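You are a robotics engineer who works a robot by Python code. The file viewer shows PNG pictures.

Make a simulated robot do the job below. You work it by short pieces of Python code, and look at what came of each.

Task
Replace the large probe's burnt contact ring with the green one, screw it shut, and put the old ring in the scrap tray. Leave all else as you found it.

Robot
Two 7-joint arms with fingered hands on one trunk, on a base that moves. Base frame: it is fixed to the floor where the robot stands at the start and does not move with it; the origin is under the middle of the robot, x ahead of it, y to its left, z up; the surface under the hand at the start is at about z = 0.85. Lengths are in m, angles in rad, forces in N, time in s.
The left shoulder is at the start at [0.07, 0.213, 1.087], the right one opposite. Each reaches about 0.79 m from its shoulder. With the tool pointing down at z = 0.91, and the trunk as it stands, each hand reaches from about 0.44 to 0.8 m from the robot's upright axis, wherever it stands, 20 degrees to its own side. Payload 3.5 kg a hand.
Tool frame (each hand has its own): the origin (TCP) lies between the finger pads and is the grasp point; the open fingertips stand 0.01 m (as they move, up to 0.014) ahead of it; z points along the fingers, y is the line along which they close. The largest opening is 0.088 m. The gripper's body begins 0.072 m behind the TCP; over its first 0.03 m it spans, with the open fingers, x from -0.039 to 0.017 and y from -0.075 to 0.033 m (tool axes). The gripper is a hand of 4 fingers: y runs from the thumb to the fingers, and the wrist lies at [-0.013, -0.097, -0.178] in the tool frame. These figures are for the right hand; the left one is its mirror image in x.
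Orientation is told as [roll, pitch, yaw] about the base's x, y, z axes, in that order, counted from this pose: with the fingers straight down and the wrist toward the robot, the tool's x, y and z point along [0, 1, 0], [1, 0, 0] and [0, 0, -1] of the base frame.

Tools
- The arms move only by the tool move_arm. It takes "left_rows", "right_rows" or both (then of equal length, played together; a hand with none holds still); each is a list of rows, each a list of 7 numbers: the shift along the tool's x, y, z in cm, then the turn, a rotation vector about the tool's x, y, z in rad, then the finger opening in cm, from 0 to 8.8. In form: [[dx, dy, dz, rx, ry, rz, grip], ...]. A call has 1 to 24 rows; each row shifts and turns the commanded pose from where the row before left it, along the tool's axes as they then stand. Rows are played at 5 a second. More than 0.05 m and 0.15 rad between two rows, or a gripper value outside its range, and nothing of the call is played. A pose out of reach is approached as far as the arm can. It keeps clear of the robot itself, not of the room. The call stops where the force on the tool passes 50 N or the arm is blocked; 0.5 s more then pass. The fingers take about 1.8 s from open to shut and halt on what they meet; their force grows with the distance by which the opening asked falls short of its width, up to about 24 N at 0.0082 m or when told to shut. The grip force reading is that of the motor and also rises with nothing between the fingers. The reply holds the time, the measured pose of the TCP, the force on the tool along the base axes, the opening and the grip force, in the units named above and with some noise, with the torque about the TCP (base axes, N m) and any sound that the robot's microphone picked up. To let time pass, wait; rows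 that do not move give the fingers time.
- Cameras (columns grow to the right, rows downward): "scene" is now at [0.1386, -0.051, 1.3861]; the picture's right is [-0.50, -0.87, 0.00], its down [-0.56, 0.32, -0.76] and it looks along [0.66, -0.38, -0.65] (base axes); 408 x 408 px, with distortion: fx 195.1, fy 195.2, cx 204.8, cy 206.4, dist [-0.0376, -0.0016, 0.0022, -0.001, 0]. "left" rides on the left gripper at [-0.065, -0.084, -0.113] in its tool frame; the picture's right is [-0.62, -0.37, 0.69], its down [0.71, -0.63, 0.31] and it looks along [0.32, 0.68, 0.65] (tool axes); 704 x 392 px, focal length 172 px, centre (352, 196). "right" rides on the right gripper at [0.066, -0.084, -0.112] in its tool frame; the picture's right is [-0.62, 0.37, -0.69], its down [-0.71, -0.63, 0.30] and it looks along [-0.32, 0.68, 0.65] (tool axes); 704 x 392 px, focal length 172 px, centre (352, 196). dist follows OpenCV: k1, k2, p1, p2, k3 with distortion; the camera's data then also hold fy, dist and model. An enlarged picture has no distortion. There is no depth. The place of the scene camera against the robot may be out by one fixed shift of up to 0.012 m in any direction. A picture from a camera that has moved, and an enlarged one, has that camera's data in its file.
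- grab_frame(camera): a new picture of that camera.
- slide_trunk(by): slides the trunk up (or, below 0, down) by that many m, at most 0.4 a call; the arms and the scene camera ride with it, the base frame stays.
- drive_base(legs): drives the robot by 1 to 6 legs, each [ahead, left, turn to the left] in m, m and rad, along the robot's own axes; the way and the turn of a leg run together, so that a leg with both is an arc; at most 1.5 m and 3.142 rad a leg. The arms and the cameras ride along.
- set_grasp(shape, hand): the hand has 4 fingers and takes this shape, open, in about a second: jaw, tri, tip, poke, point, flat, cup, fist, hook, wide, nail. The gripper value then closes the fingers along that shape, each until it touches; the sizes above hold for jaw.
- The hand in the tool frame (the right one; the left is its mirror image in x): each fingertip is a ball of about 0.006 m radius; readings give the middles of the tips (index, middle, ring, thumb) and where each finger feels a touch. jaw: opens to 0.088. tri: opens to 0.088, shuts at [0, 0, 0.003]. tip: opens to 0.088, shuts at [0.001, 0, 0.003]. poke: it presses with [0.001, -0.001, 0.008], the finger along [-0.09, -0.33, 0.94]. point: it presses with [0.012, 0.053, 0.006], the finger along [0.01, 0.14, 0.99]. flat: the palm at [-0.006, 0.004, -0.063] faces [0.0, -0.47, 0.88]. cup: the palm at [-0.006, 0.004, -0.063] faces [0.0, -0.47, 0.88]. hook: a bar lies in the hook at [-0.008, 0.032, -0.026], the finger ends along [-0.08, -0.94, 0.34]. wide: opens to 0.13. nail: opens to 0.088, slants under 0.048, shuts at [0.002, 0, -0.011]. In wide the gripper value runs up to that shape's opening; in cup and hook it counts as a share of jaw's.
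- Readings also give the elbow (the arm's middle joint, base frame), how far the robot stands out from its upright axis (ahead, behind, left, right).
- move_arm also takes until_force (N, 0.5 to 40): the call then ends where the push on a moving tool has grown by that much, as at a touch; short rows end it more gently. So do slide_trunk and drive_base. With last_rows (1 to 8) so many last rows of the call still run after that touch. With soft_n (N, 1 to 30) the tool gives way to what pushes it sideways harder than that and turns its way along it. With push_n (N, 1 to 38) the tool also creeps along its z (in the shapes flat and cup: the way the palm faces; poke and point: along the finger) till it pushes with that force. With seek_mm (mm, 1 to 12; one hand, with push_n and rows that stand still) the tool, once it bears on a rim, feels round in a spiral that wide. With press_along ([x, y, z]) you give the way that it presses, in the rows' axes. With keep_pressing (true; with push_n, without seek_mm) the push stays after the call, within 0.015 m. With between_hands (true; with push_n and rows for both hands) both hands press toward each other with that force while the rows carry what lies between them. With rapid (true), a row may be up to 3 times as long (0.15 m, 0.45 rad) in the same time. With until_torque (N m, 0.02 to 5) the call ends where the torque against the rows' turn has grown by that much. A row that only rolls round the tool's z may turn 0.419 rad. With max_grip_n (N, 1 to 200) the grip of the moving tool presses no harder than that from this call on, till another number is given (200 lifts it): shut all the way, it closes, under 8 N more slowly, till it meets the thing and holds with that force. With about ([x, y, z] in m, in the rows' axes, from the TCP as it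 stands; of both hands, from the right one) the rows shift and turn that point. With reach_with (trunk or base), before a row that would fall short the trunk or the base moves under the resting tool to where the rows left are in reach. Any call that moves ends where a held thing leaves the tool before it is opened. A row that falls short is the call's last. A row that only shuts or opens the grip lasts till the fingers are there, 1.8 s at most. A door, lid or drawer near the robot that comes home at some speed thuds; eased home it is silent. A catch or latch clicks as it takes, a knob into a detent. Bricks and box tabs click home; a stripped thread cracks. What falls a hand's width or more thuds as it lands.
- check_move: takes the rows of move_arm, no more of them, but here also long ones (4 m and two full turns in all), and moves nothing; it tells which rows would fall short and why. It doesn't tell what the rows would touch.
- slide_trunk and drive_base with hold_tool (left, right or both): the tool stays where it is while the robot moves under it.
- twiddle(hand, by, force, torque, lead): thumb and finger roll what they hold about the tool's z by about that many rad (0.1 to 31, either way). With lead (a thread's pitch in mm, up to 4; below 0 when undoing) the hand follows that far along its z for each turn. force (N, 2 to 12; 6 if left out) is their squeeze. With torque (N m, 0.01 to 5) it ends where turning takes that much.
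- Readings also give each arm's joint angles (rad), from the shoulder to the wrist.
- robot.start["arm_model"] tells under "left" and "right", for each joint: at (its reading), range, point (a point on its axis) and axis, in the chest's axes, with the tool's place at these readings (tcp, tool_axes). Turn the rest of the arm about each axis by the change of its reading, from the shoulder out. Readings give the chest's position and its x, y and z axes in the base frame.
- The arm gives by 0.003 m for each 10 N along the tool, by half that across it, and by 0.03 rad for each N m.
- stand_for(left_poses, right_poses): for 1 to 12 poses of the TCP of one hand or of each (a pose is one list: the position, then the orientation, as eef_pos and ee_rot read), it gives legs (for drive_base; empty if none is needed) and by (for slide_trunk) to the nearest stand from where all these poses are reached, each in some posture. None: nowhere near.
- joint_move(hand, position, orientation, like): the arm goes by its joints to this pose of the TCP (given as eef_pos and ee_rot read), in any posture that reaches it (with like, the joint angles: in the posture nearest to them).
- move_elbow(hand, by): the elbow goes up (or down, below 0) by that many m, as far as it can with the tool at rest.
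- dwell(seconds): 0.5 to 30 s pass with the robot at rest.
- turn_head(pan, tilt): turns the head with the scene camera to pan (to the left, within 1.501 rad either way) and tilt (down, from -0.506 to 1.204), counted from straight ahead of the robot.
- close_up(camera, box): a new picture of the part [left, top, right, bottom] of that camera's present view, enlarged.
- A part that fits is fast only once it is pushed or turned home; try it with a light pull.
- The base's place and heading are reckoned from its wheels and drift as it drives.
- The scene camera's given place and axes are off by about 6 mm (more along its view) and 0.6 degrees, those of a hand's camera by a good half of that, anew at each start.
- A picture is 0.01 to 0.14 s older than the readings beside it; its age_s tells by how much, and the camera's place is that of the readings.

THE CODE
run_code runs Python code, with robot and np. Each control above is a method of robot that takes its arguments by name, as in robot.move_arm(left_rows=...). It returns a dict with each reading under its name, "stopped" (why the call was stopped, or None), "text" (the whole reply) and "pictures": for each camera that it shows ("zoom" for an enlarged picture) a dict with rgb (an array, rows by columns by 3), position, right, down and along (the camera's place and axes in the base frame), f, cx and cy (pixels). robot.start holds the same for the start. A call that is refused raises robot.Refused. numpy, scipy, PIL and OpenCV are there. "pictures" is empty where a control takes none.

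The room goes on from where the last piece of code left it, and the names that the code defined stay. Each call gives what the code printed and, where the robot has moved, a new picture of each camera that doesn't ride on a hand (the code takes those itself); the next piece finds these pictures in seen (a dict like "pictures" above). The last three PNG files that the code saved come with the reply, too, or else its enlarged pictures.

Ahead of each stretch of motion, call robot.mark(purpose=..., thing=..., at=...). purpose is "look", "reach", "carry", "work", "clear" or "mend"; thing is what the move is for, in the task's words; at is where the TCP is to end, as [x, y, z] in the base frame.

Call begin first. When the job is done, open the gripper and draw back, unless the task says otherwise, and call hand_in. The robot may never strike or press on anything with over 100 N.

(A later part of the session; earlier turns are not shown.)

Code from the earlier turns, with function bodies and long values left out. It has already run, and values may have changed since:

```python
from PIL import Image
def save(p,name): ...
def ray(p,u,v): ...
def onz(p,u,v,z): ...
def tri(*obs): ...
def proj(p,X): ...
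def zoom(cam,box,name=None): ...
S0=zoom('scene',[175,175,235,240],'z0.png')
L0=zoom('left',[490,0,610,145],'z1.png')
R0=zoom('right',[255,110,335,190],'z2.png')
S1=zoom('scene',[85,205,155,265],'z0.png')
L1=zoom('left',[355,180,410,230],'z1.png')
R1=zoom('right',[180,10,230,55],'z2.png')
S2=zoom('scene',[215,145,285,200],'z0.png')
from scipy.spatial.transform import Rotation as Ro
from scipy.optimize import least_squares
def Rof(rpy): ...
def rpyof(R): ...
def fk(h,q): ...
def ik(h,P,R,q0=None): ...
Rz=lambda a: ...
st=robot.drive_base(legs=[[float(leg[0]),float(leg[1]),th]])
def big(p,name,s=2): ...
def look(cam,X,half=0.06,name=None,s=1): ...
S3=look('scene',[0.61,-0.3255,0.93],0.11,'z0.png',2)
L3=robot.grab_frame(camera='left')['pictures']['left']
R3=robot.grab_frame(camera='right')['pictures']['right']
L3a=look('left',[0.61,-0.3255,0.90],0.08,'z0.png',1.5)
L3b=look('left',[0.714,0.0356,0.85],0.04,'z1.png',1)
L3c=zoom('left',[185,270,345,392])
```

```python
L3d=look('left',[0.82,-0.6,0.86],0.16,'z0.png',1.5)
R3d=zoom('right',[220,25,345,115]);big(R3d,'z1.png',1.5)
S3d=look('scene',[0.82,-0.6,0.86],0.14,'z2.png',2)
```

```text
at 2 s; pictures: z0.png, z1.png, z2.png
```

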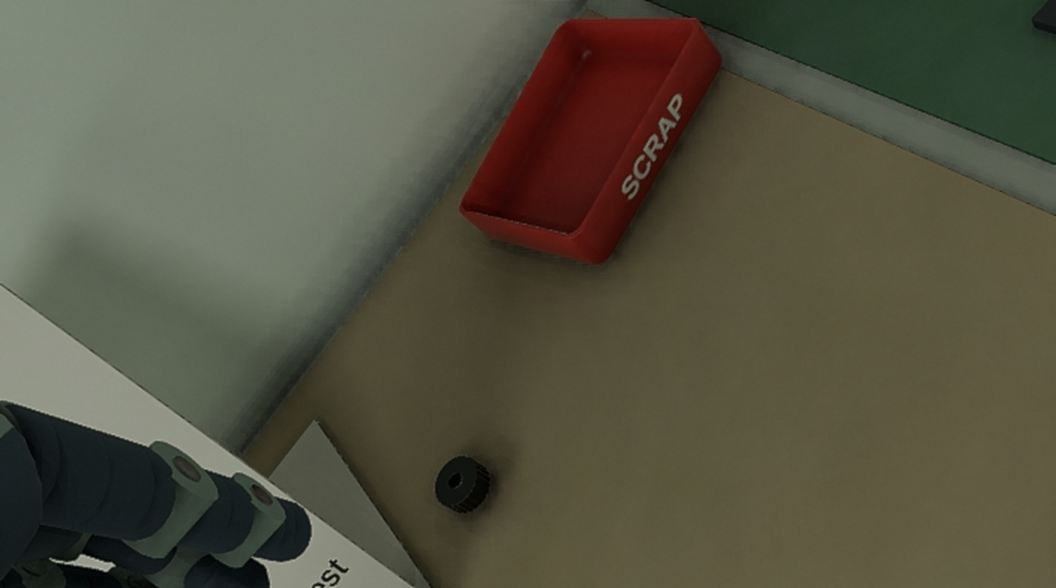

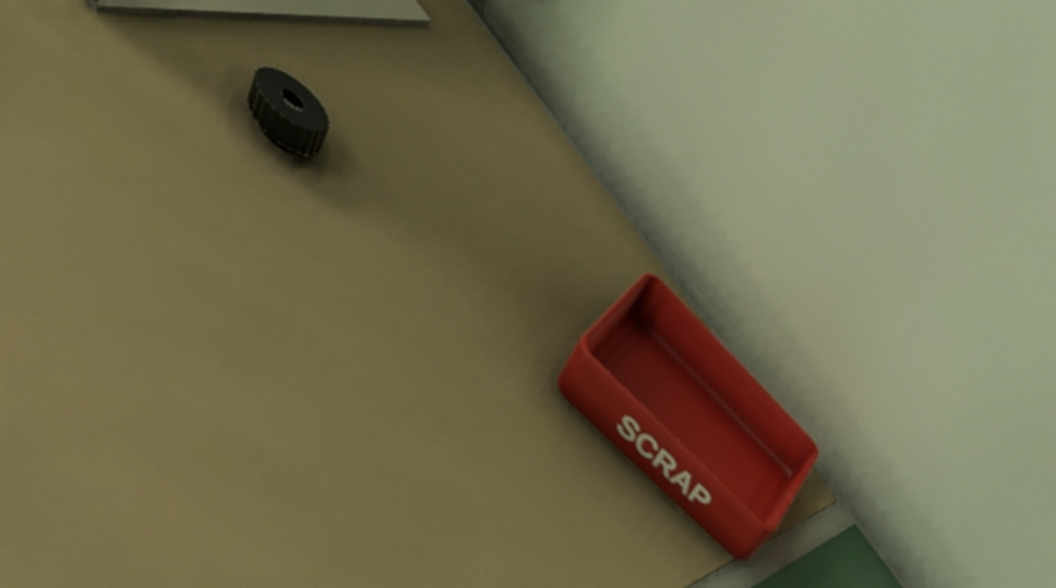

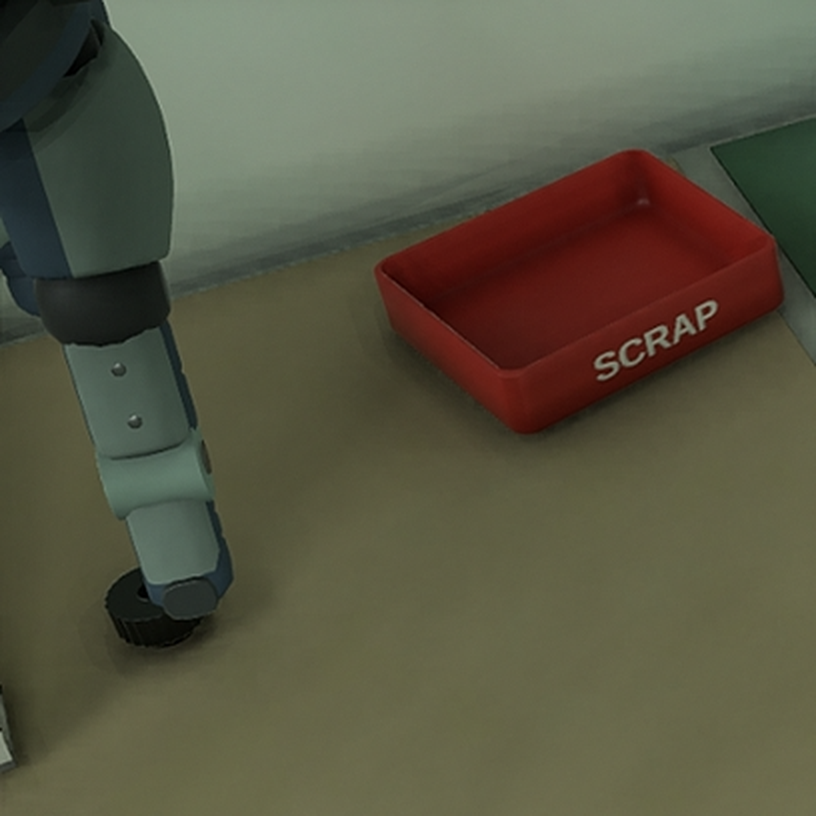

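```python
OBS=[]  # (cam, stand, pose id, pic, name, u, v)
def add(cam,stand,pid,p,s=1,**pts):
    for n,(u,v) in pts.items(): OBS.append((cam,stand,pid,{k:p[k] for k in p if k!='rgb'},n,u/s,v/s))
add('scene',0,'s0',S0,ball=(203.5,68),captop=(203.5,130),boltL=(134.5,283),boltR=(271.5,273),nut1=(27,235),nut2=(254,46),shc=(192,97))
add('left',0,'l0',L0,ball=(347.5,43),boltL=(252.5,324),boltR=(432,230),nut1=(121,335),nut2=(249,38),shc=(201,132))
add('right',0,'r0',R0,ball=(479.5,94.5),boltL=(284.5,182),boltR=(350,322),nut1=(313,73),nut2=(635,285),shc=(563,238))
add('scene',0,'s0',S1,ring=(114,225),sb1=(252,270),sb2=(306,265),pa=(122,208),pb=(91,233),pc=(129,232))
add('left',0,'l0',L1,ring=(338,224),sb1=(619,283),pa=(332.5,190),pb=(314,250),pc=(367,230))
add('right',0,'r0',R1,ring=(340,167),sb1=(196,340),pa=(401,190),pb=(296,117),pc=(328,193))
add('scene',0,'s0',S2,t1=(131,218),t2=(245,194),t3=(191,149),t4=(81,168))
add('scene',1,'s1',S3,2,ball=(283,213),captop=(348,311),boltL=(346,601),boltR=(641,473),nut1=(88,571),shc=(466,106))
add('left',1,'l1',L3a,1.5,boltR=(720,216))
add('left',1,'l1',L3b,ring=(356,219),sb1=(503,364),sb2=(551,329),pa=(348.5,181),pb=(344.5,247),pc=(374,229))
add('left',1,'l1',L3d,1.5,nut2=(455,481),t1=(575,234),t2=(697,19),t3=(568,20),t4=(461,210))
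add('right',1,'r1',R3d,1.5,nut2=(292,98),t1=(581,343),t2=(773,533),t3=(819,452),t4=(651,274))
add('scene',1,'s1',S3d,2,t1=(510,372),t2=(774,240),t3=(636,150),t4=(376,269))
CAMS=['scene','left','right']
def corr(p,c6):
    R=np.array([p['right'],p['down'],p['along']]).T
    U,_,Vt=np.linalg.svd(R);R=U@Vt
    return p['position']+R@c6[3:6],R@Ro.from_rotvec(c6[:3]).as_matrix()
def BA(extra=None,verbose=True):
    global CAL,PTS,POSE
    names=sorted({o[4] for o in OBS});pids=sorted({o[2] for o in OBS})
    X0=[]
    for n in names:
        oo=[(o[3],o[5],o[6]) for o in OBS if o[4]==n]
        X0.append(tri(*oo)[0] if len(oo)>1 else onz(*oo[0],0.9))
    x0=np.r_[np.zeros(21+6*len(pids)),np.ravel(X0)]
    def un(x): return {c:x[6*i:6*i+6] for i,c in enumerate(CAMS)},x[18:21],{k:x[21+6*i:27+6*i] for i,k in enumerate(pids)},dict(zip(names,x[21+6*len(pids):].reshape(-1,3)))
    def f(x,det=False):
        C,dr,PP,P=un(x);r=[]
        for cam,stand,pid,p,n,u,v in OBS:
            o,R=corr(p,C[cam]+PP[pid]);X=P[n]
            if stand==0: X=Rz(dr[2])@X+[dr[0],dr[1],0]
            w=R.T@(X-o);sg=4.0 if n in('t1','t2','t3','t4') else 1.2
            r+=[(p['cx']+p['f']*w[0]/w[2]-u)/sg,(p['cy']+p['f']*w[1]/w[2]-v)/sg]
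        if det: return np.array(r).reshape(-1,2)
        r+=list(C['scene'][:3]/0.007)+list(C['scene'][3:]/0.006)
        for c in('left','right'): r+=list(C[c][:3]/0.004)+list(C[c][3:]/0.0025)
        r+=list(dr/[0.005,0.005,0.01])
        for k in pids: r+=list(PP[k][:3]/0.0015)+list(PP[k][3:]/0.0004)
        if extra: r+=extra(P)
        return np.array(r)
    s=least_squares(f,x0,x_scale=0.001,loss='soft_l1',f_scale=2.0)
    CAL,dr,POSE,PTS=un(s.x)
    cov=np.linalg.pinv(s.jac.T@s.jac);sd=un(np.sqrt(np.diag(cov)))
    if verbose:
        print('cost',s.cost,'drift',dr)
        for c in CAMS: print(c,CAL[c],sd[0][c])
        for n in names: print(n,PTS[n],sd[3][n])
        for o,e in zip(OBS,f(s.x,True)):
            if np.abs(e).max()>1.8: print('res',o[2],o[4],e)
def ex(P):
    return list((P['ball'][:2]-P['captop'][:2])/0.0005)+list(((P['boltL']+P['boltR'])[:2]/2-P['captop'][:2])/0.0003)+[(P['boltL'][2]-P['boltR'][2])/0.0002]+[(P[k][2]-P['ring'][2])/0.0003 for k in('pa','pb','pc')]
BA(ex)
```

```text
cost 10.547523643453204 drift [ 0.0005 -0.0016  0.0067]
scene [ 0.003  -0.0008 -0.0013  0.002   0.0014  0.0014] [0.0028 0.0032 0.0028 0.0026 0.0025 0.0035]
left [-0.0017 -0.0011  0.0039  0.0028  0.0002  0.0031] [0.0027 0.0027 0.0024 0.0023 0.0019 0.0026]
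right [ 0.0014  0.0007  0.0002  0.0021 -0.0016 -0.004 ] [0.0029 0.0027 0.0025 0.0021 0.0022 0.0023]
ball [ 0.6056 -0.3262  1.0168] [0.0043 0.0027 0.0035]
boltL [ 0.6229 -0.2877  0.8619] [0.0045 0.003  0.0049]
boltR [ 0.5881 -0.3647  0.8619] [0.0041 0.0025 0.0049]
captop [ 0.6055 -0.3262  0.9759] [0.0043 0.0027 0.0039]
nut1 [ 0.6933 -0.2482  0.8648] [0.0053 0.0034 0.0051]
nut2 [ 0.8059 -0.4886  0.8647] [0.0067 0.0025 0.0052]
pa [0.7184 0.0228 0.8552] [0.0055 0.0059 0.0052]
pb [0.7058 0.0423 0.8553] [0.0053 0.0061 0.0052]
pc [0.6954 0.0216 0.8552] [0.0052 0.0059 0.0052]
ring [0.706  0.029  0.8552] [0.0053 0.006  0.0052]
sb1 [ 0.6044 -0.0367  0.8804] [0.0043 0.0052 0.0048]
sb2 [ 0.5933 -0.0641  0.8806] [0.0042 0.0049 0.0049]
shc [ 0.7909 -0.4249  0.8497] [0.0066 0.0027 0.0055]
t1 [ 0.7855 -0.6232  0.878 ] [0.0082 0.0038 0.0064]
t2 [ 0.7723 -0.7413  0.8737] [0.0086 0.0057 0.007 ]
t3 [ 0.863  -0.7546  0.8744] [0.0106 0.0062 0.0074]
t4 [ 0.8809 -0.6387  0.8755] [0.01   0.0043 0.0068]
at 2 s; pictures: none, as the robot has not moved
```

```python
from scipy.spatial.transform import Slerp
from scipy.interpolate import CubicSpline
def pose(h,s=None):
    s=s or st
    return np.array(s[h+'_eef_pos'],float),Rof(s[h+'_ee_rot'])
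def Ry_(yaw,pitch=0,roll=0): return Rof([roll,pitch,yaw])
def torows(P0,R0,seq):
    rows=[];P,R=P0,R0
    for Pn,Rn,g in seq:
        d=R.T@(np.array(Pn)-P)*100;w=Ro.from_matrix(R.T@Rn).as_rotvec()
        rows.append([float(x) for x in (*d,*w,g)]);P,R=np.array(Pn),Rn
    return rows
def curve(h,pts,R1,g0,g1=None,step=0.035,rstep=0.14,n=None,rwin=(0,1),start=None,gwin=(0,1)):
    """smooth Bezier-like path through control points pts (last = goal)"""
    P0,R0=start or pose(h);g1=g0 if g1 is None else g1
    C=np.array([P0]+[np.array(p,float) for p in pts])
    from scipy.special import comb
    t=np.linspace(0,1,400);k=len(C)-1
    B=sum(comb(k,i)*((1-t)**(k-i)*t**i)[:,None]*C[i] for i in range(k+1))
    s=np.r_[0,np.cumsum(np.linalg.norm(np.diff(B,axis=0),axis=1))];L=s[-1]
    w=Ro.from_matrix(R0.T@R1).as_rotvec();A=np.linalg.norm(w)
    def mk(n):
        v=np.ones(n)
        if n>=4: v[0]=v[-1]=0.5
        if n>=7: v[-1]=0.35;v[-2]=0.75
        u=np.cumsum(v)/v.sum();seq=[]
        for x in u:
            P=np.array([np.interp(x*L,s,B[:,j]) for j in range(3)]) if L>1e-9 else C[-1]
            a=np.clip((x-rwin[0])/(rwin[1]-rwin[0]),0,1);b=np.clip((x-gwin[0])/(gwin[1]-gwin[0]),0,1)
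            seq.append((P,R0@Ro.from_rotvec(w*a).as_matrix(),g0+(g1-g0)*b))
        return torows(P0,R0,seq)
    if n: return mk(n)
    for n in range(1,60):
        r=np.array(mk(n))
        if np.linalg.norm(r[:,:3],axis=1).max()<=step*100+1e-6 and np.linalg.norm(r[:,3:6],axis=1).max()<=rstep+1e-6: return r.tolist()
def show(h,s=None):
    s=s or st
    print('t',s['time'],'stopped',s['stopped'],'|',h,np.array(s[h+'_eef_pos']),np.array(s[h+'_ee_rot']),'F',s[h+'_force'],'T',s[h+'_ft_torque'],'w',s[h+'_grip_width'],'ff',s[h+'_finger_force'])
    for l in s['text'].split('\n'):
        if not any(l.startswith(k) for k in('time','left_e','right_e','left_f','right_f','left_g','right_g','left_s','right_s','left_j','right_j','trunk t','robot x','stands','chest','head p')): print('  >',l)
def mv(h,rows,**kw):
    global st
    st=robot.move_arm(**{h+'_rows':rows},**kw);show(h);return st
def chk(h,rows):
    print(robot.check_move(**{h+'_rows':rows})['text'])
AX=np.array([0.6055,-0.3262])
P,R=pose('left')
for y0 in(-2.1,-2.4,-2.7):
    seq=[(np.r_[AX,1.06],Ry_(y0),8.8),(np.r_[AX,0.963],Ry_(y0),8.8)]+[(np.r_[AX,0.963],Ry_(y),8.8) for y in np.arange(y0+0.3,0.8,0.3)]
    print(y0,np.arange(y0+0.3,0.8,0.3));chk('left',torows(P,R,seq))
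```

```text
-2.1 [-1.8 -1.5 -1.2 -0.9 -0.6 -0.3  0.   0.3  0.6]
every row is in reach
left fingertips at the last pose, as now bent (base frame): [[0.648, -0.301, 0.962], [0.641, -0.289, 0.961], [0.633, -0.277, 0.964], [0.564, -0.353, 0.963]]
-2.4 [-2.1 -1.8 -1.5 -1.2 -0.9 -0.6 -0.3  0.   0.3  0.6]
every row is in reach
left fingertips at the last pose, as now bent (base frame): [[0.648, -0.301, 0.962], [0.641, -0.289, 0.961], [0.633, -0.277, 0.964], [0.564, -0.353, 0.963]]
-2.7 [-2.4 -2.1 -1.8 -1.5 -1.2 -0.9 -0.6 -0.3 -0.   0.3  0.6]
every row is in reach
left fingertips at the last pose, as now bent (base frame): [[0.648, -0.301, 0.962], [0.641, -0.289, 0.961], [0.633, -0.277, 0.964], [0.564, -0.353, 0.963]]
at 2 s; pictures: scene
```

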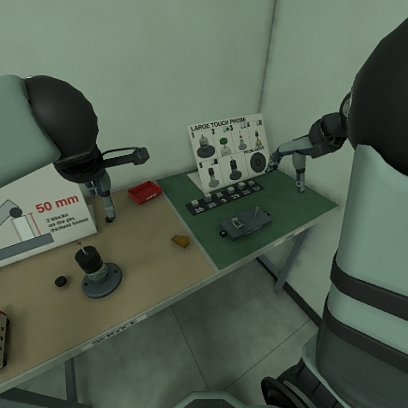

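```python
robot.mark(purpose='reach',thing="large probe's cap",at=[AX[0],AX[1],0.964])
st=robot.turn_head(pan=0.12,tilt=0.85)
st=robot.set_grasp(shape='tri',hand='left');print(st['left_fingertips'])
mv('left',curve('left',[[0.585,-0.35,1.085]],Ry_(-1.5),8.8,8.4))
L4=robot.grab_frame(camera='left')['pictures']['left'];save(L4,'z0.png')
L4a=look('left',[0.6055,-0.3262,0.94],0.11,'z1.png',1.5)
S4=look('scene',[0.6055,-0.3262,0.96],0.14,'z2.png',2)
```

```text
[[-0.0073, 0.0489, 0.0023], [0.0076, 0.0503, 0.0031], [0.0209, -0.0058, -0.0438], [0.0007, -0.0492, 0.0012]]
t 7.6 stopped None | left [ 0.5846 -0.3468  1.085 ] [ 0.001  0.004 -1.5  ] F [0.1, 1.0, 0.7] T [0.03, 0.02, -0.03] w 0.0813 ff 0.0
  > left joints allow a turn about the tool's z of: [1.396, -1.745]
at 8 s; pictures: scene, z0.png, z1.png, z2.png
```

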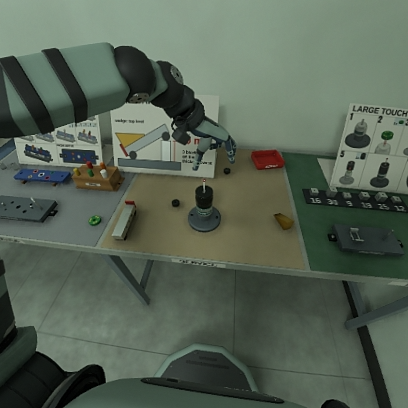

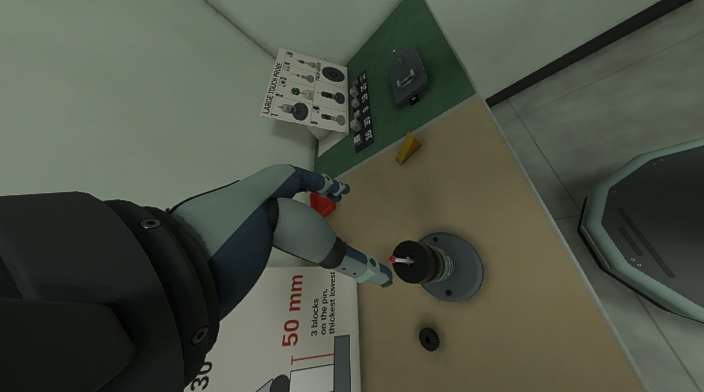

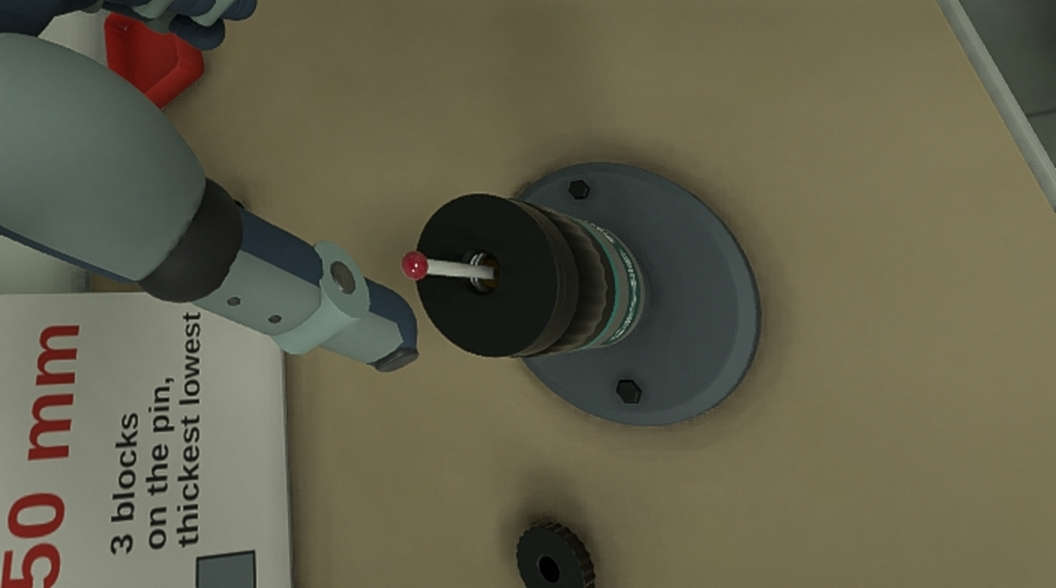

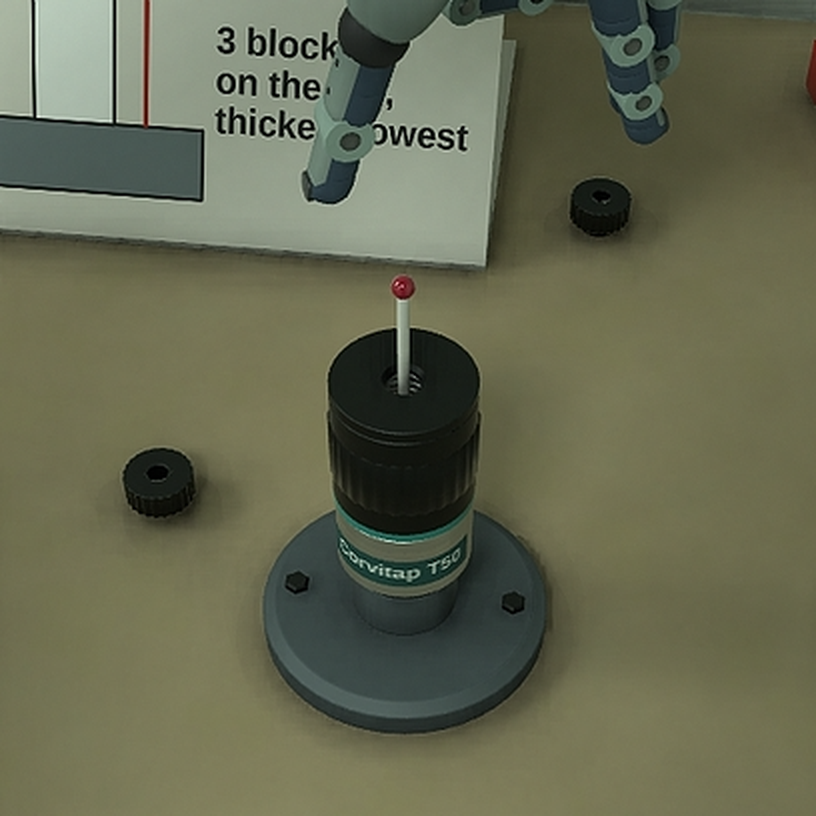

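```python
add('left',1,'l4',L4a,1.5,ball=(414.5,265),captop=(483,273),boltL=(628,391),boltR=(579,189),nut1=(548,568))
add('scene',1,'s4',S4,2,ball=(403,287),captop=(403.5,378),boltL=(297,580),boltR=(513,601),nut1=(157,472),nut2=(601,196),shc=(486,265))
BA(ex,False);AX=PTS['captop'][:2].copy();print(PTS['captop'],PTS['ball'])
mv('left',curve('left',[[AX[0],AX[1],1.07],[AX[0],AX[1],1.035]],Ry_(-2.55),8.4,7.6))
L5=robot.grab_frame(camera='left')['pictures']['left'];save(L5,'z0.png')
L5a=look('left',[0.6055,-0.3262,0.94],0.11,'z1.png',1.5)
S5=look('scene',[0.6055,-0.3262,0.98],0.12,'z2.png',2)
```

```text
[ 0.5994 -0.3261  0.9789] [ 0.5995 -0.3261  1.0194]
t 9.7 stopped None | left [ 0.5981 -0.3266  1.0355] [ 0.    -0.004 -2.552] F [0.7, -0.5, 0.6] T [-0.01, 0.01, -0.04] w 0.0764 ff 0.1
  > left joints allow a turn about the tool's z of: [0.524, -2.967]
at 10 s; pictures: scene, z0.png, z1.png, z2.png
```

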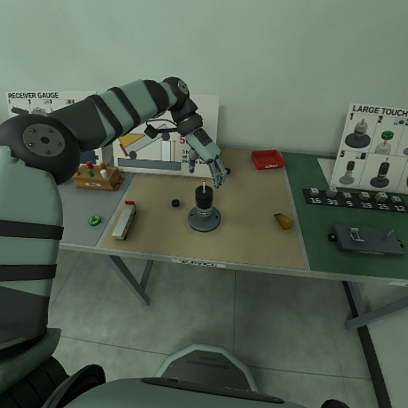

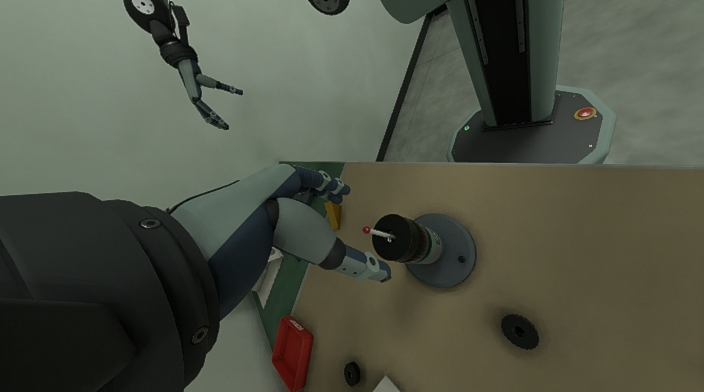

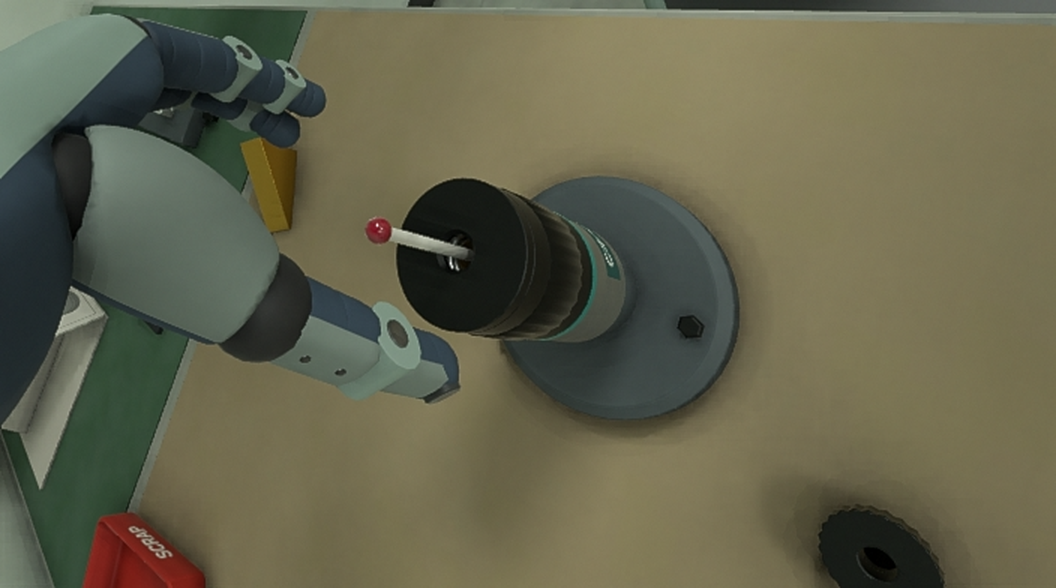

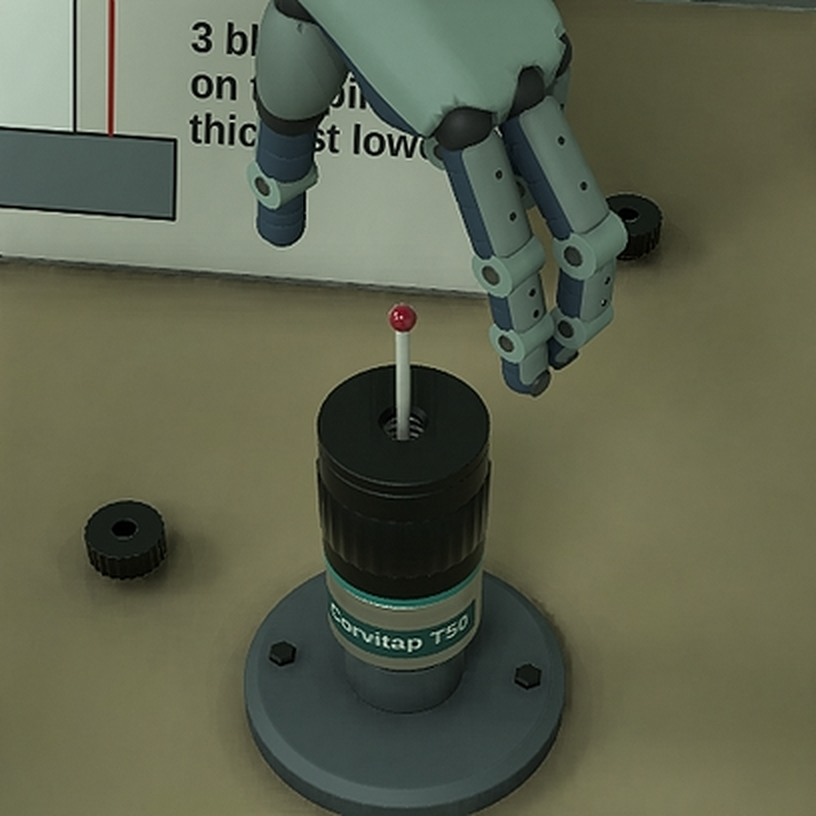

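```python
add('left',1,'l5',L5a,1.5,ball=(378,230.5),captop=(456,252),boltL=(690,326),nut1=(877,563))
add('scene',1,'s5',S5,2,ball=(402,318),captop=(403.5,423),boltL=(282,651),boltR=(528,675),nut1=(125,527))
L5b=zoom('left',[265,300,425,392]);big(L5b,'z0.png',1.5)
BA(ex)
def cp(p,cam,pid=None):
    c=CAL[cam]+(POSE[pid] if pid else 0);o,R=corr(p,c);q=dict(p);q.update(position=o,right=R[:,0],down=R[:,1],along=R[:,2]);return q
from PIL import ImageDraw
def overlay(p,cam,circles,name,s=2,pid=None,pts=()):
    q=cp(p,cam,pid);im=Image.fromarray(p['rgb']);im=im.resize((int(im.width*s),int(im.height*s)),Image.LANCZOS);d=ImageDraw.Draw(im)
    for c,r in circles:
        for a in np.linspace(0,2*np.pi,48,endpoint=False):
            u,v=proj(q,np.array(c)+[r*np.cos(a),r*np.sin(a),0])*s;d.ellipse([u-1,v-1,u+1,v+1],fill=(255,255,0))
    for X in pts:
        u,v=proj(q,X)*s;d.ellipse([u-3,v-3,u+3,v+3],outline=(255,0,255))
    im.save(name)
def tips(h,s=None):
    s=s or st;P,R=pose(h,s);return [P+R@np.array(t) for t in s[h+'_fingertips']]
c=PTS['captop']
overlay(S5,'scene',[(c,0.025),(c-[0,0,0.05],0.025),(np.r_[c[:2],0.85],0.06)],'z1.png',2,'s5',tips('left'))
overlay(L5a,'left',[(c,0.025),(c-[0,0,0.05],0.025),(np.r_[c[:2],0.85],0.06)],'z2.png',1.5,'l5',tips('left'))
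```

```text
cost 14.726673319398714 drift [ 0.0009 -0.0003  0.0075]
scene [ 0.0022 -0.001  -0.0022  0.004   0.0021  0.0026] [0.0025 0.0027 0.0022 0.0016 0.0021 0.0019]
left [-0.0028 -0.0004  0.0038  0.0047  0.0018 -0.0002] [0.0022 0.0021 0.0021 0.0017 0.0009 0.0015]
right [ 0.0016 -0.0003 -0.0008  0.0006 -0.0015 -0.006 ] [0.0027 0.0025 0.0022 0.0016 0.0016 0.002 ]
ball [ 0.5985 -0.3262  1.0199] [0.0006 0.0005 0.0023]
boltL [ 0.6156 -0.2883  0.8669] [0.0006 0.0006 0.0026]
boltR [ 0.5812 -0.3643  0.8669] [0.0006 0.0006 0.0026]
captop [ 0.5985 -0.3262  0.9794] [0.0006 0.0005 0.0024]
nut1 [ 0.6855 -0.2492  0.8693] [0.0009 0.0007 0.0028]
nut2 [ 0.7962 -0.4867  0.8696] [0.0018 0.0011 0.0029]
pa [0.7098 0.0184 0.8602] [0.0015 0.0014 0.003 ]
pb [0.6974 0.0376 0.8602] [0.0015 0.0015 0.003 ]
pc [0.6872 0.0172 0.8601] [0.0015 0.0014 0.003 ]
ring [0.6977 0.0244 0.8602] [0.0015 0.0014 0.003 ]
sb1 [ 0.5974 -0.0404  0.885 ] [0.0012 0.0011 0.0028]
sb2 [ 0.5865 -0.0675  0.8852] [0.0012 0.0012 0.0028]
shc [ 0.7814 -0.4237  0.8548] [0.0022 0.0012 0.0032]
t1 [ 0.7762 -0.6195  0.8827] [0.0051 0.0027 0.0049]
t2 [ 0.7631 -0.7359  0.8785] [0.0058 0.0043 0.0055]
t3 [ 0.8525 -0.7488  0.8792] [0.0074 0.0049 0.0059]
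t4 [ 0.8703 -0.6346  0.8802] [0.0066 0.0031 0.0053]
at 10 s; pictures: z0.png, z1.png, z2.png
```

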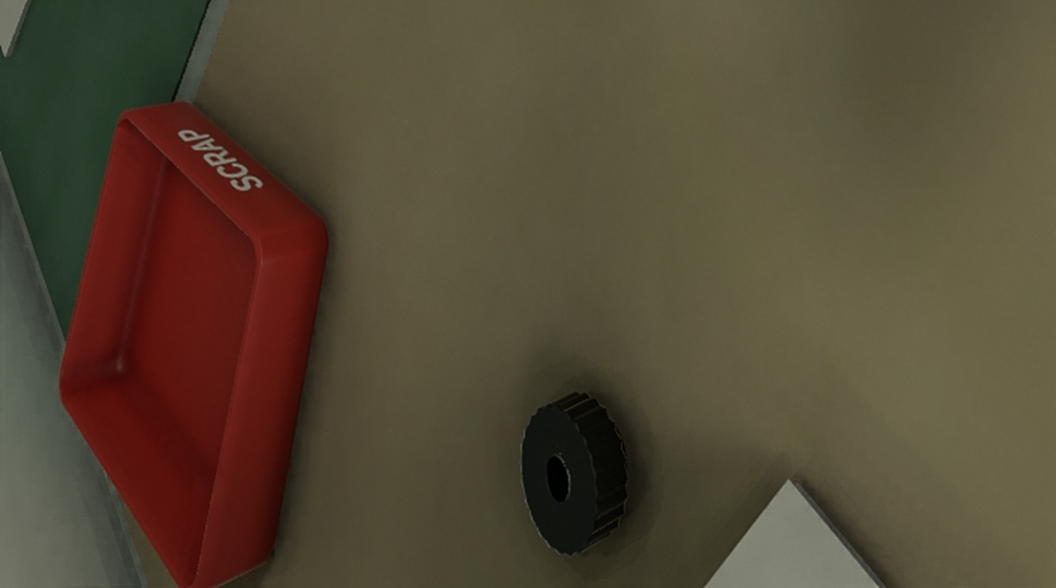

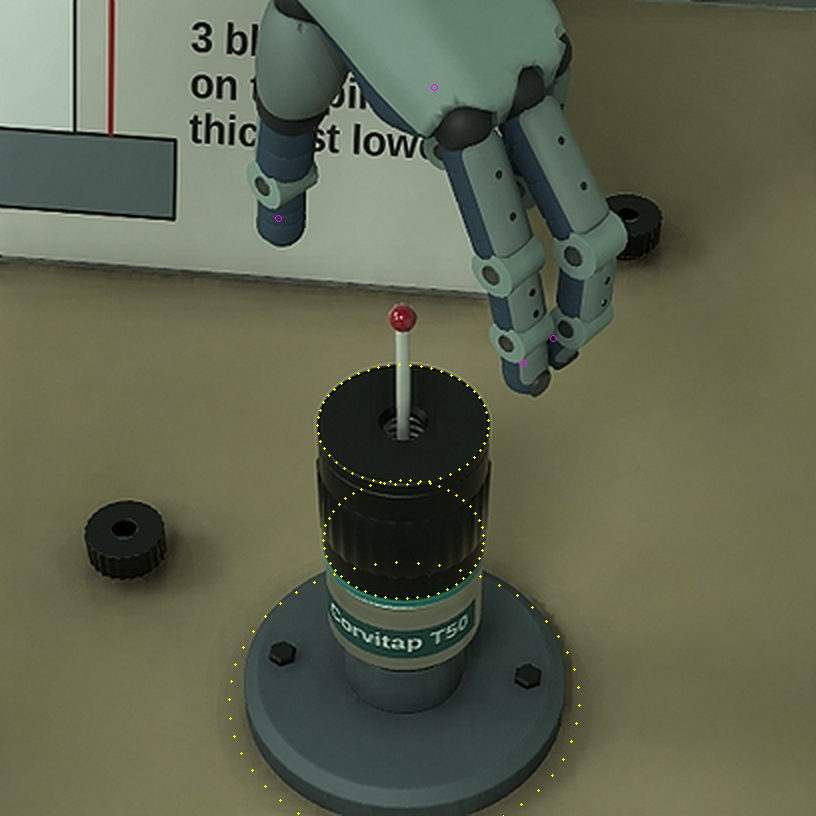

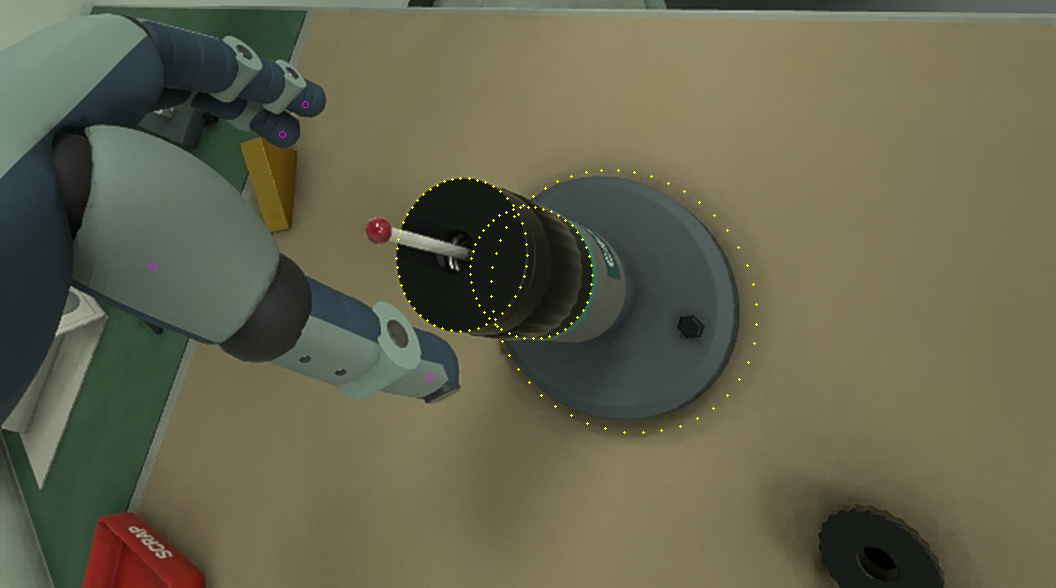

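```python
AX=np.array([0.5985,-0.3262])
robot.mark(purpose='reach',thing="large probe's cap",at=[AX[0],AX[1],0.969])
mv('left',curve('left',[[AX[0],AX[1],0.969]],Ry_(-2.55),7.6,6.4,step=0.02),until_force=6)
if not st['stopped']:
    mv('left',[[0,0,0,0,0,0,0]]+[[0,0,0,0,0,0,0]]*2)
print(st['left_fingertips'])
L6=look('left',[AX[0],AX[1],0.97],0.06,'z1.png',1.5)
S6=look('scene',[AX[0],AX[1],0.98],0.08,'z2.png',2)
```

```text
t 12.8 stopped None | left [ 0.5999 -0.3278  0.9687] [ 0.006  0.001 -2.551] F [0.4, 0.9, -0.2] T [0.02, 0.02, 0.0] w 0.0646 ff 0.3
  > left joints allow a turn about the tool's z of: [0.698, -3.142]
t 14.8 stopped None | left [ 0.6004 -0.3275  0.969 ] [ 0.006  0.002 -2.551] F [1.5, 0.3, -0.1] T [0.05, -0.05, 0.03] w 0.0378 ff 23.6
  > left_mean force: [0.53, 0.02, 0.03]
  > left_touch: [[-0.0063, 0.0241, 0.0025], [0.0064, 0.023, 0.0028], -, [-0.0005, -0.0261, 0.0031]]
  > right_mean force: [0.06, -0.07, 0.03]
  > left joints allow a turn about the tool's z of: [0.698, -3.142]
[[-0.0075, 0.027, 0.0027], [0.0071, 0.0252, 0.0027], [0.0215, -0.0067, -0.0526], [0.0002, -0.0286, 0.0026]]
at 15 s; pictures: scene, z1.png, z2.png
```

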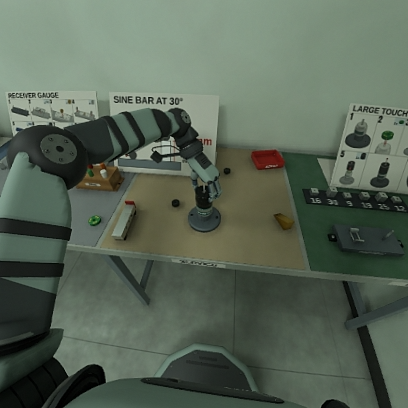

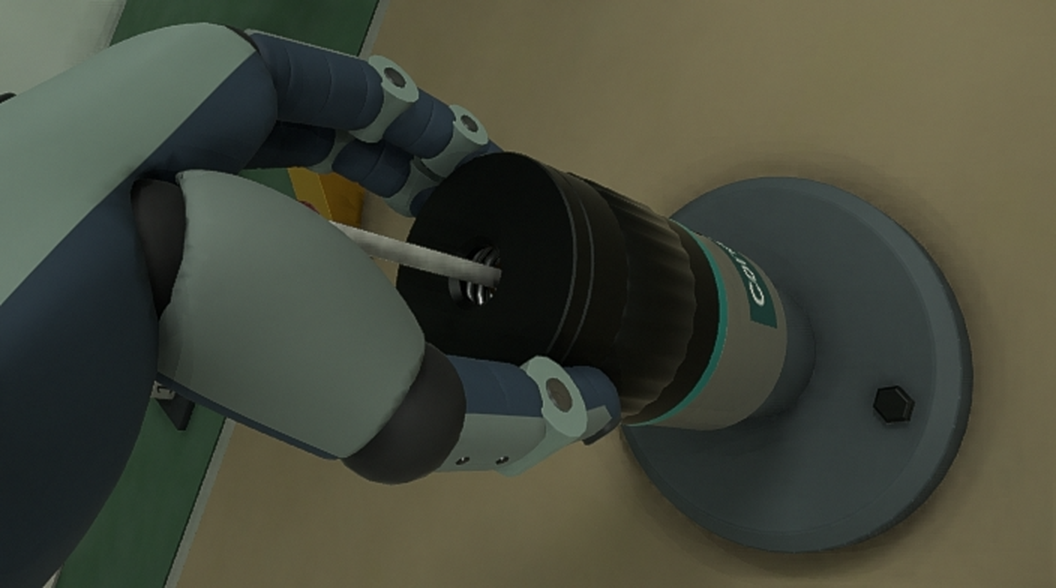

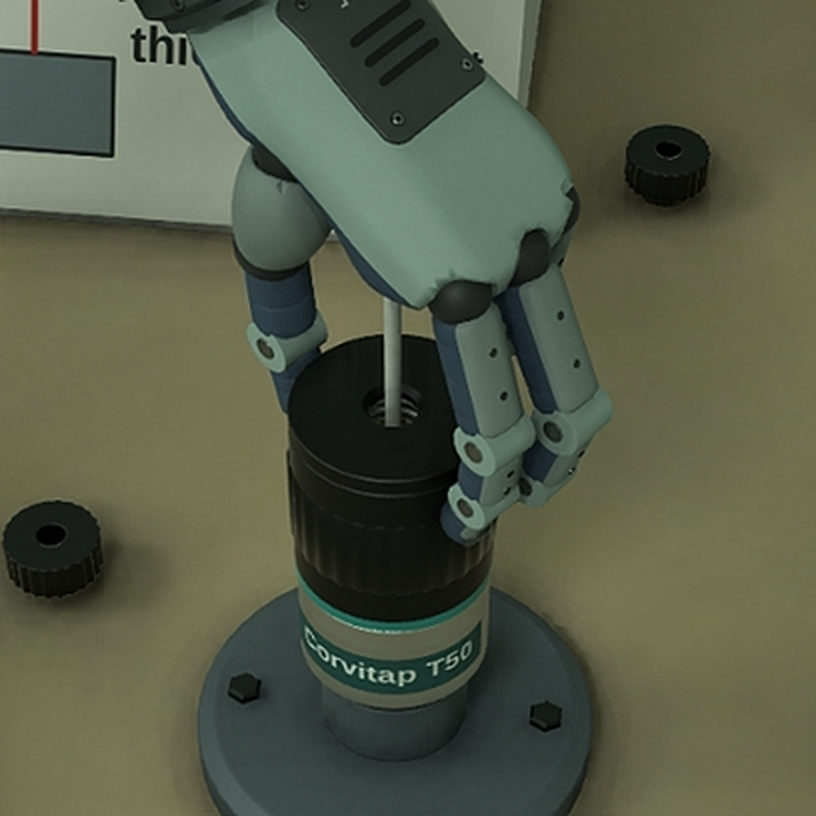

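```python
def circ(h,s=None,r=None):
    s=s or st
    T=np.array([t for t in s[h+'_touch'] if t is not None and not isinstance(t,str)],float)
    f=lambda x:np.r_[np.linalg.norm(T[:,:2]-x[:2],axis=1)-x[2],0 if r is None else (x[2]-r)]
    x=least_squares(f,[0,0,0.025]).x;P,R=pose(h,s)
    return x,P+R@np.r_[x[:2],T[:,2].mean()]
print(st['left_touch']);print(circ('left'))
def turn(h,ang,c,grip,dz=0,step=0.3,ease=True):
    """turn by ang about vertical (ccw +) through tool point c; dz up"""
    n=int(np.ceil(abs(ang)/step));v=np.ones(n+1 if ease and n>2 else n)
    if ease and n>2: v[0]=v[-1]=0.5
    v/=v.sum();rows=[];c=np.array([c[0],c[1],0])
    for x in v:
        a=-ang*x;d=c-Rz(a)@c
        rows.append([float(d[0]*100),float(d[1]*100),float(-dz*x*100),0,0,float(a),grip])
    return rows
robot.mark(purpose='work',thing="large probe's cap",at=[AX[0],AX[1],0.97])
cc=np.array([-0.0015,-0.0007])
mv('left',turn('left',0.6,cc,0,dz=0.0002,step=0.15))
L7=look('left',[AX[0],AX[1],0.97],0.06,'z1.png',1.5)
```

```text
[[-0.0063, 0.0241, 0.0025], [0.0064, 0.023, 0.0028], None, [-0.0005, -0.0261, 0.0031]]
(array([-0.0021, -0.0008,  0.0253]), array([ 0.6   , -0.3253,  0.9662]))
t 16.3 stopped None | left [ 0.6027 -0.3272  0.9686] [ 0.002  0.001 -1.94 ] F [2.9, -2.3, -0.1] T [0.05, -0.05, -0.02] w 0.037 ff 24.0
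  > left_touch: [[-0.007, 0.0253, 0.0024], [0.0067, 0.0235, 0.0036], -, [-0.0035, -0.025, 0.0027]]
  > left joints allow a turn about the tool's z of: [1.396, -2.443]
at 16 s; pictures: scene, z1.png
```

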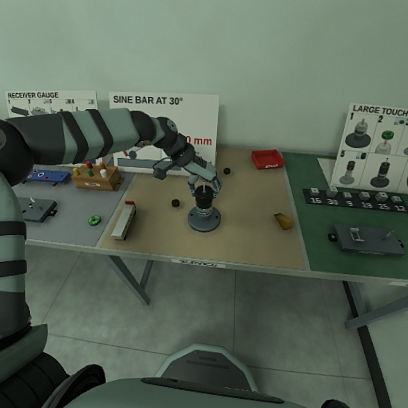

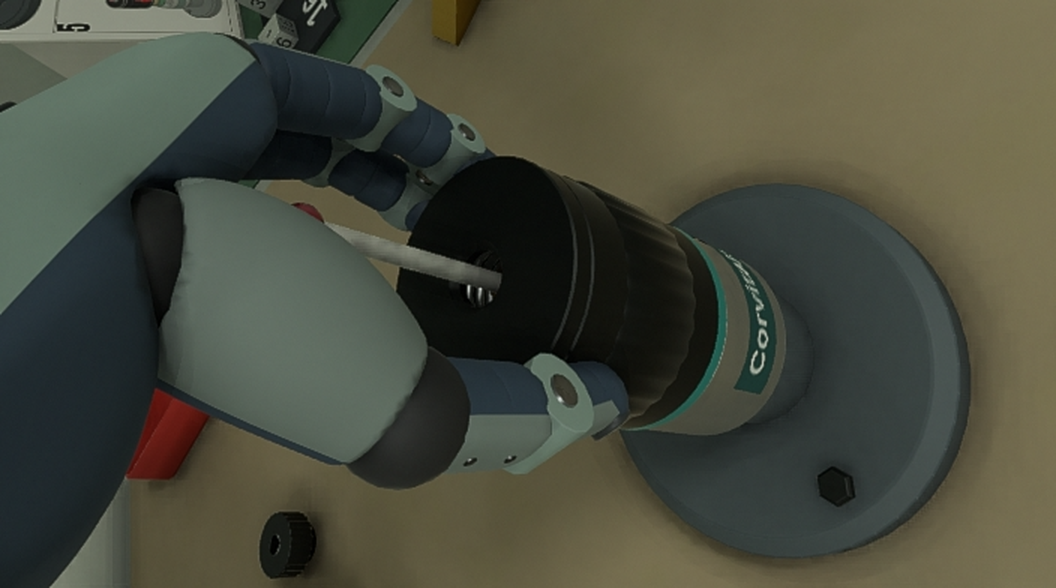

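```python
print(circ('left'))
mv('left',turn('left',2.3,cc,0,dz=0.0009,step=0.3))
print(circ('left'))
L8=look('left',[AX[0],AX[1],0.96],0.06,'z1.png',1.5)
S8=look('scene',[AX[0],AX[1],0.96],0.06,'z2.png',2)
```

```text
(array([-0.0033,  0.0003,  0.0253]), array([ 0.5995, -0.3263,  0.9657]))
t 18.6 stopped None | left [ 0.6001 -0.3249  0.9691] [-0.007 -0.003  0.356] F [3.5, -2.9, -0.6] T [0.01, -0.01, -0.01] w 0.0369 ff 24.5
  > left_touch: [[-0.0078, 0.0252, 0.0033], [0.0057, 0.0239, 0.0035], -, [-0.0006, -0.025, 0.0023]]
  > left joints allow a turn about the tool's z of: [3.665, -0.175]
(array([-0.0034,  0.0002,  0.0254]), array([ 0.6015, -0.328 ,  0.9661]))
at 19 s; pictures: scene, z1.png, z2.png
```

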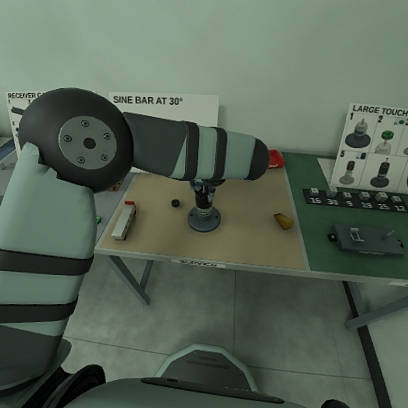

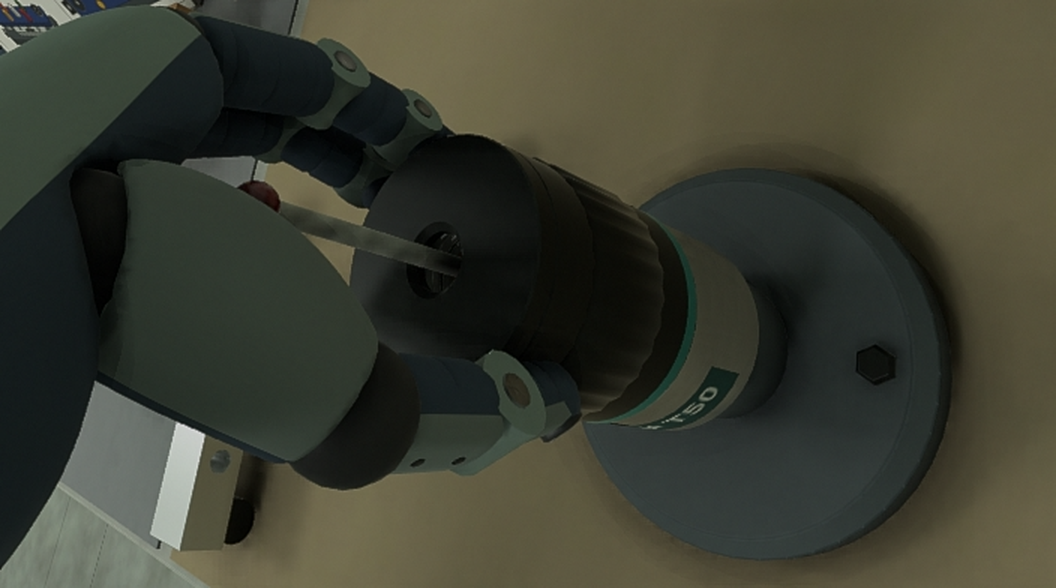

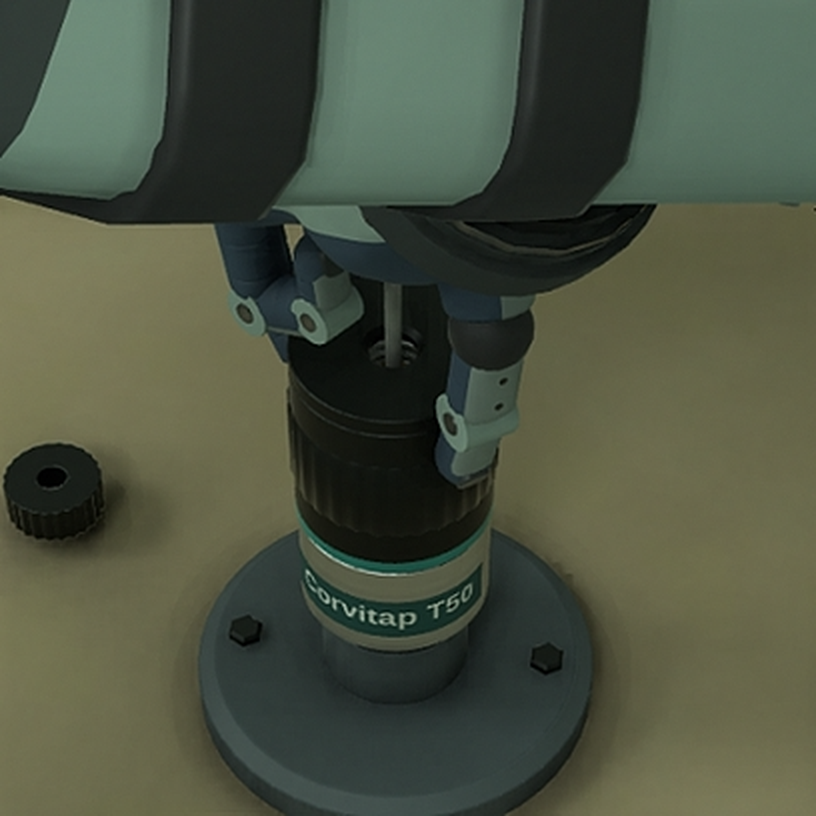

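```python
total=2.907
def pull_test():
    z0=st['left_eef_pos'][2];f0=st['left_force'][2]
    mv('left',[[0,0,-0.1,0,0,0,0]]*3,until_force=4)
    print('rise',st['left_eef_pos'][2]-z0,'df',st['left_force'][2]-f0)
    return st['stopped'] is None and st['left_force'][2]>-3
free=pull_test();print(free)
```

```text
t 20.1 stopped stopped in row 3 (left hand): the force on the tool changed by as much as was asked; the commanded pose now lies on the row's line, as far along as the tool got | left [ 0.6001 -0.3248  0.9691] [-0.006 -0.003  0.355] F [1.4, -1.7, -1.1] T [0.01, -0.02, -0.05] w 0.0368 ff 24.4
  > left_touch: [[-0.0078, 0.0251, 0.0029], [0.0057, 0.0241, 0.003], -, [-0.0013, -0.0249, 0.0028]]
  > left joints allow a turn about the tool's z of: [3.665, -0.175]
  > stopped in row 3 (left hand): the force on the tool changed by as much as was asked; the commanded pose now lies on the row's line, as far along as the tool got
rise 0.0 df -0.5000000000000001
False
at 20 s; pictures: scene
```

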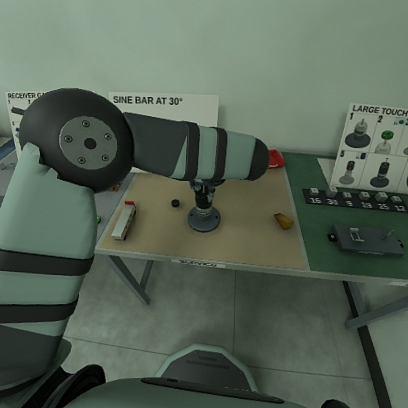

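```python
AX=np.array([0.5995,-0.3263])
def regrip(h,yaw,z,g=6.3,close=0):
    P,R=pose(h);y=st[h+'_ee_rot'][2]
    a=y-yaw;n=int(np.ceil(abs(a)/0.41))
    d=R.T@(np.r_[AX,z]-P)*100
    w=Ro.from_matrix(R.T@Ry_(y)).as_rotvec()
    rows=[[0,0,0,0,0,0,g],[*map(float,d),float(w[0]),float(w[1]),float(np.sign(a)*0.12),g]]
    a-=np.sign(a)*0.12;n=int(np.ceil(abs(a)/0.41))
    rows+=[[0,0,0,0,0,float(a/n),g]]*n+[[0,0,0,0,0,0,close]]
    return mv(h,rows)
regrip('left',-2.55,0.970)
x,C=circ('left');print(x,C)
y0=st['left_ee_rot'][2]
mv('left',turn('left',2.95,x[:2]*0.7,0,dz=0.0012,step=0.3));total+=st['left_ee_rot'][2]-y0
print(circ('left'),total)
S8=look('scene',[AX[0],AX[1],0.95],0.06,'z2.png',2)
L8=look('left',[AX[0],AX[1],0.96],0.06,'z1.png',1.5)
```

```text
t 24.9 stopped None | left [ 0.5975 -0.3236  0.9715] [-0.001  0.    -2.553] F [-1.3, 0.2, 1.2] T [-0.01, 0.01, -0.04] w 0.0431 ff 24.4
  > left_touch: [[-0.0054, 0.022, 0.0043], [0.0074, 0.0245, 0.0023], -, [0.0, -0.0258, 0.0032]]
  > left joints allow a turn about the tool's z of: [0.698, -3.142]
[ 0.0057 -0.0009  0.0255] [ 0.6015 -0.3278  0.9682]
t 27.6 stopped None | left [ 0.6028 -0.3303  0.9736] [ 0.001 -0.006  0.396] F [0.3, 2.5, 0.2] T [0.01, 0.0, -0.04] w 0.0365 ff 23.8
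  > left_touch: [[-0.0063, 0.021, 0.0021], [0.0085, 0.0238, 0.0037], -, [0.001, -0.0256, 0.0028]]
  > left joints allow a turn about the tool's z of: [3.491, 0.0]
(array([ 0.0055, -0.001 ,  0.025 ]), array([ 0.5997, -0.3256,  0.9707])) 5.856
at 28 s; pictures: scene, z2.png, z1.png
```

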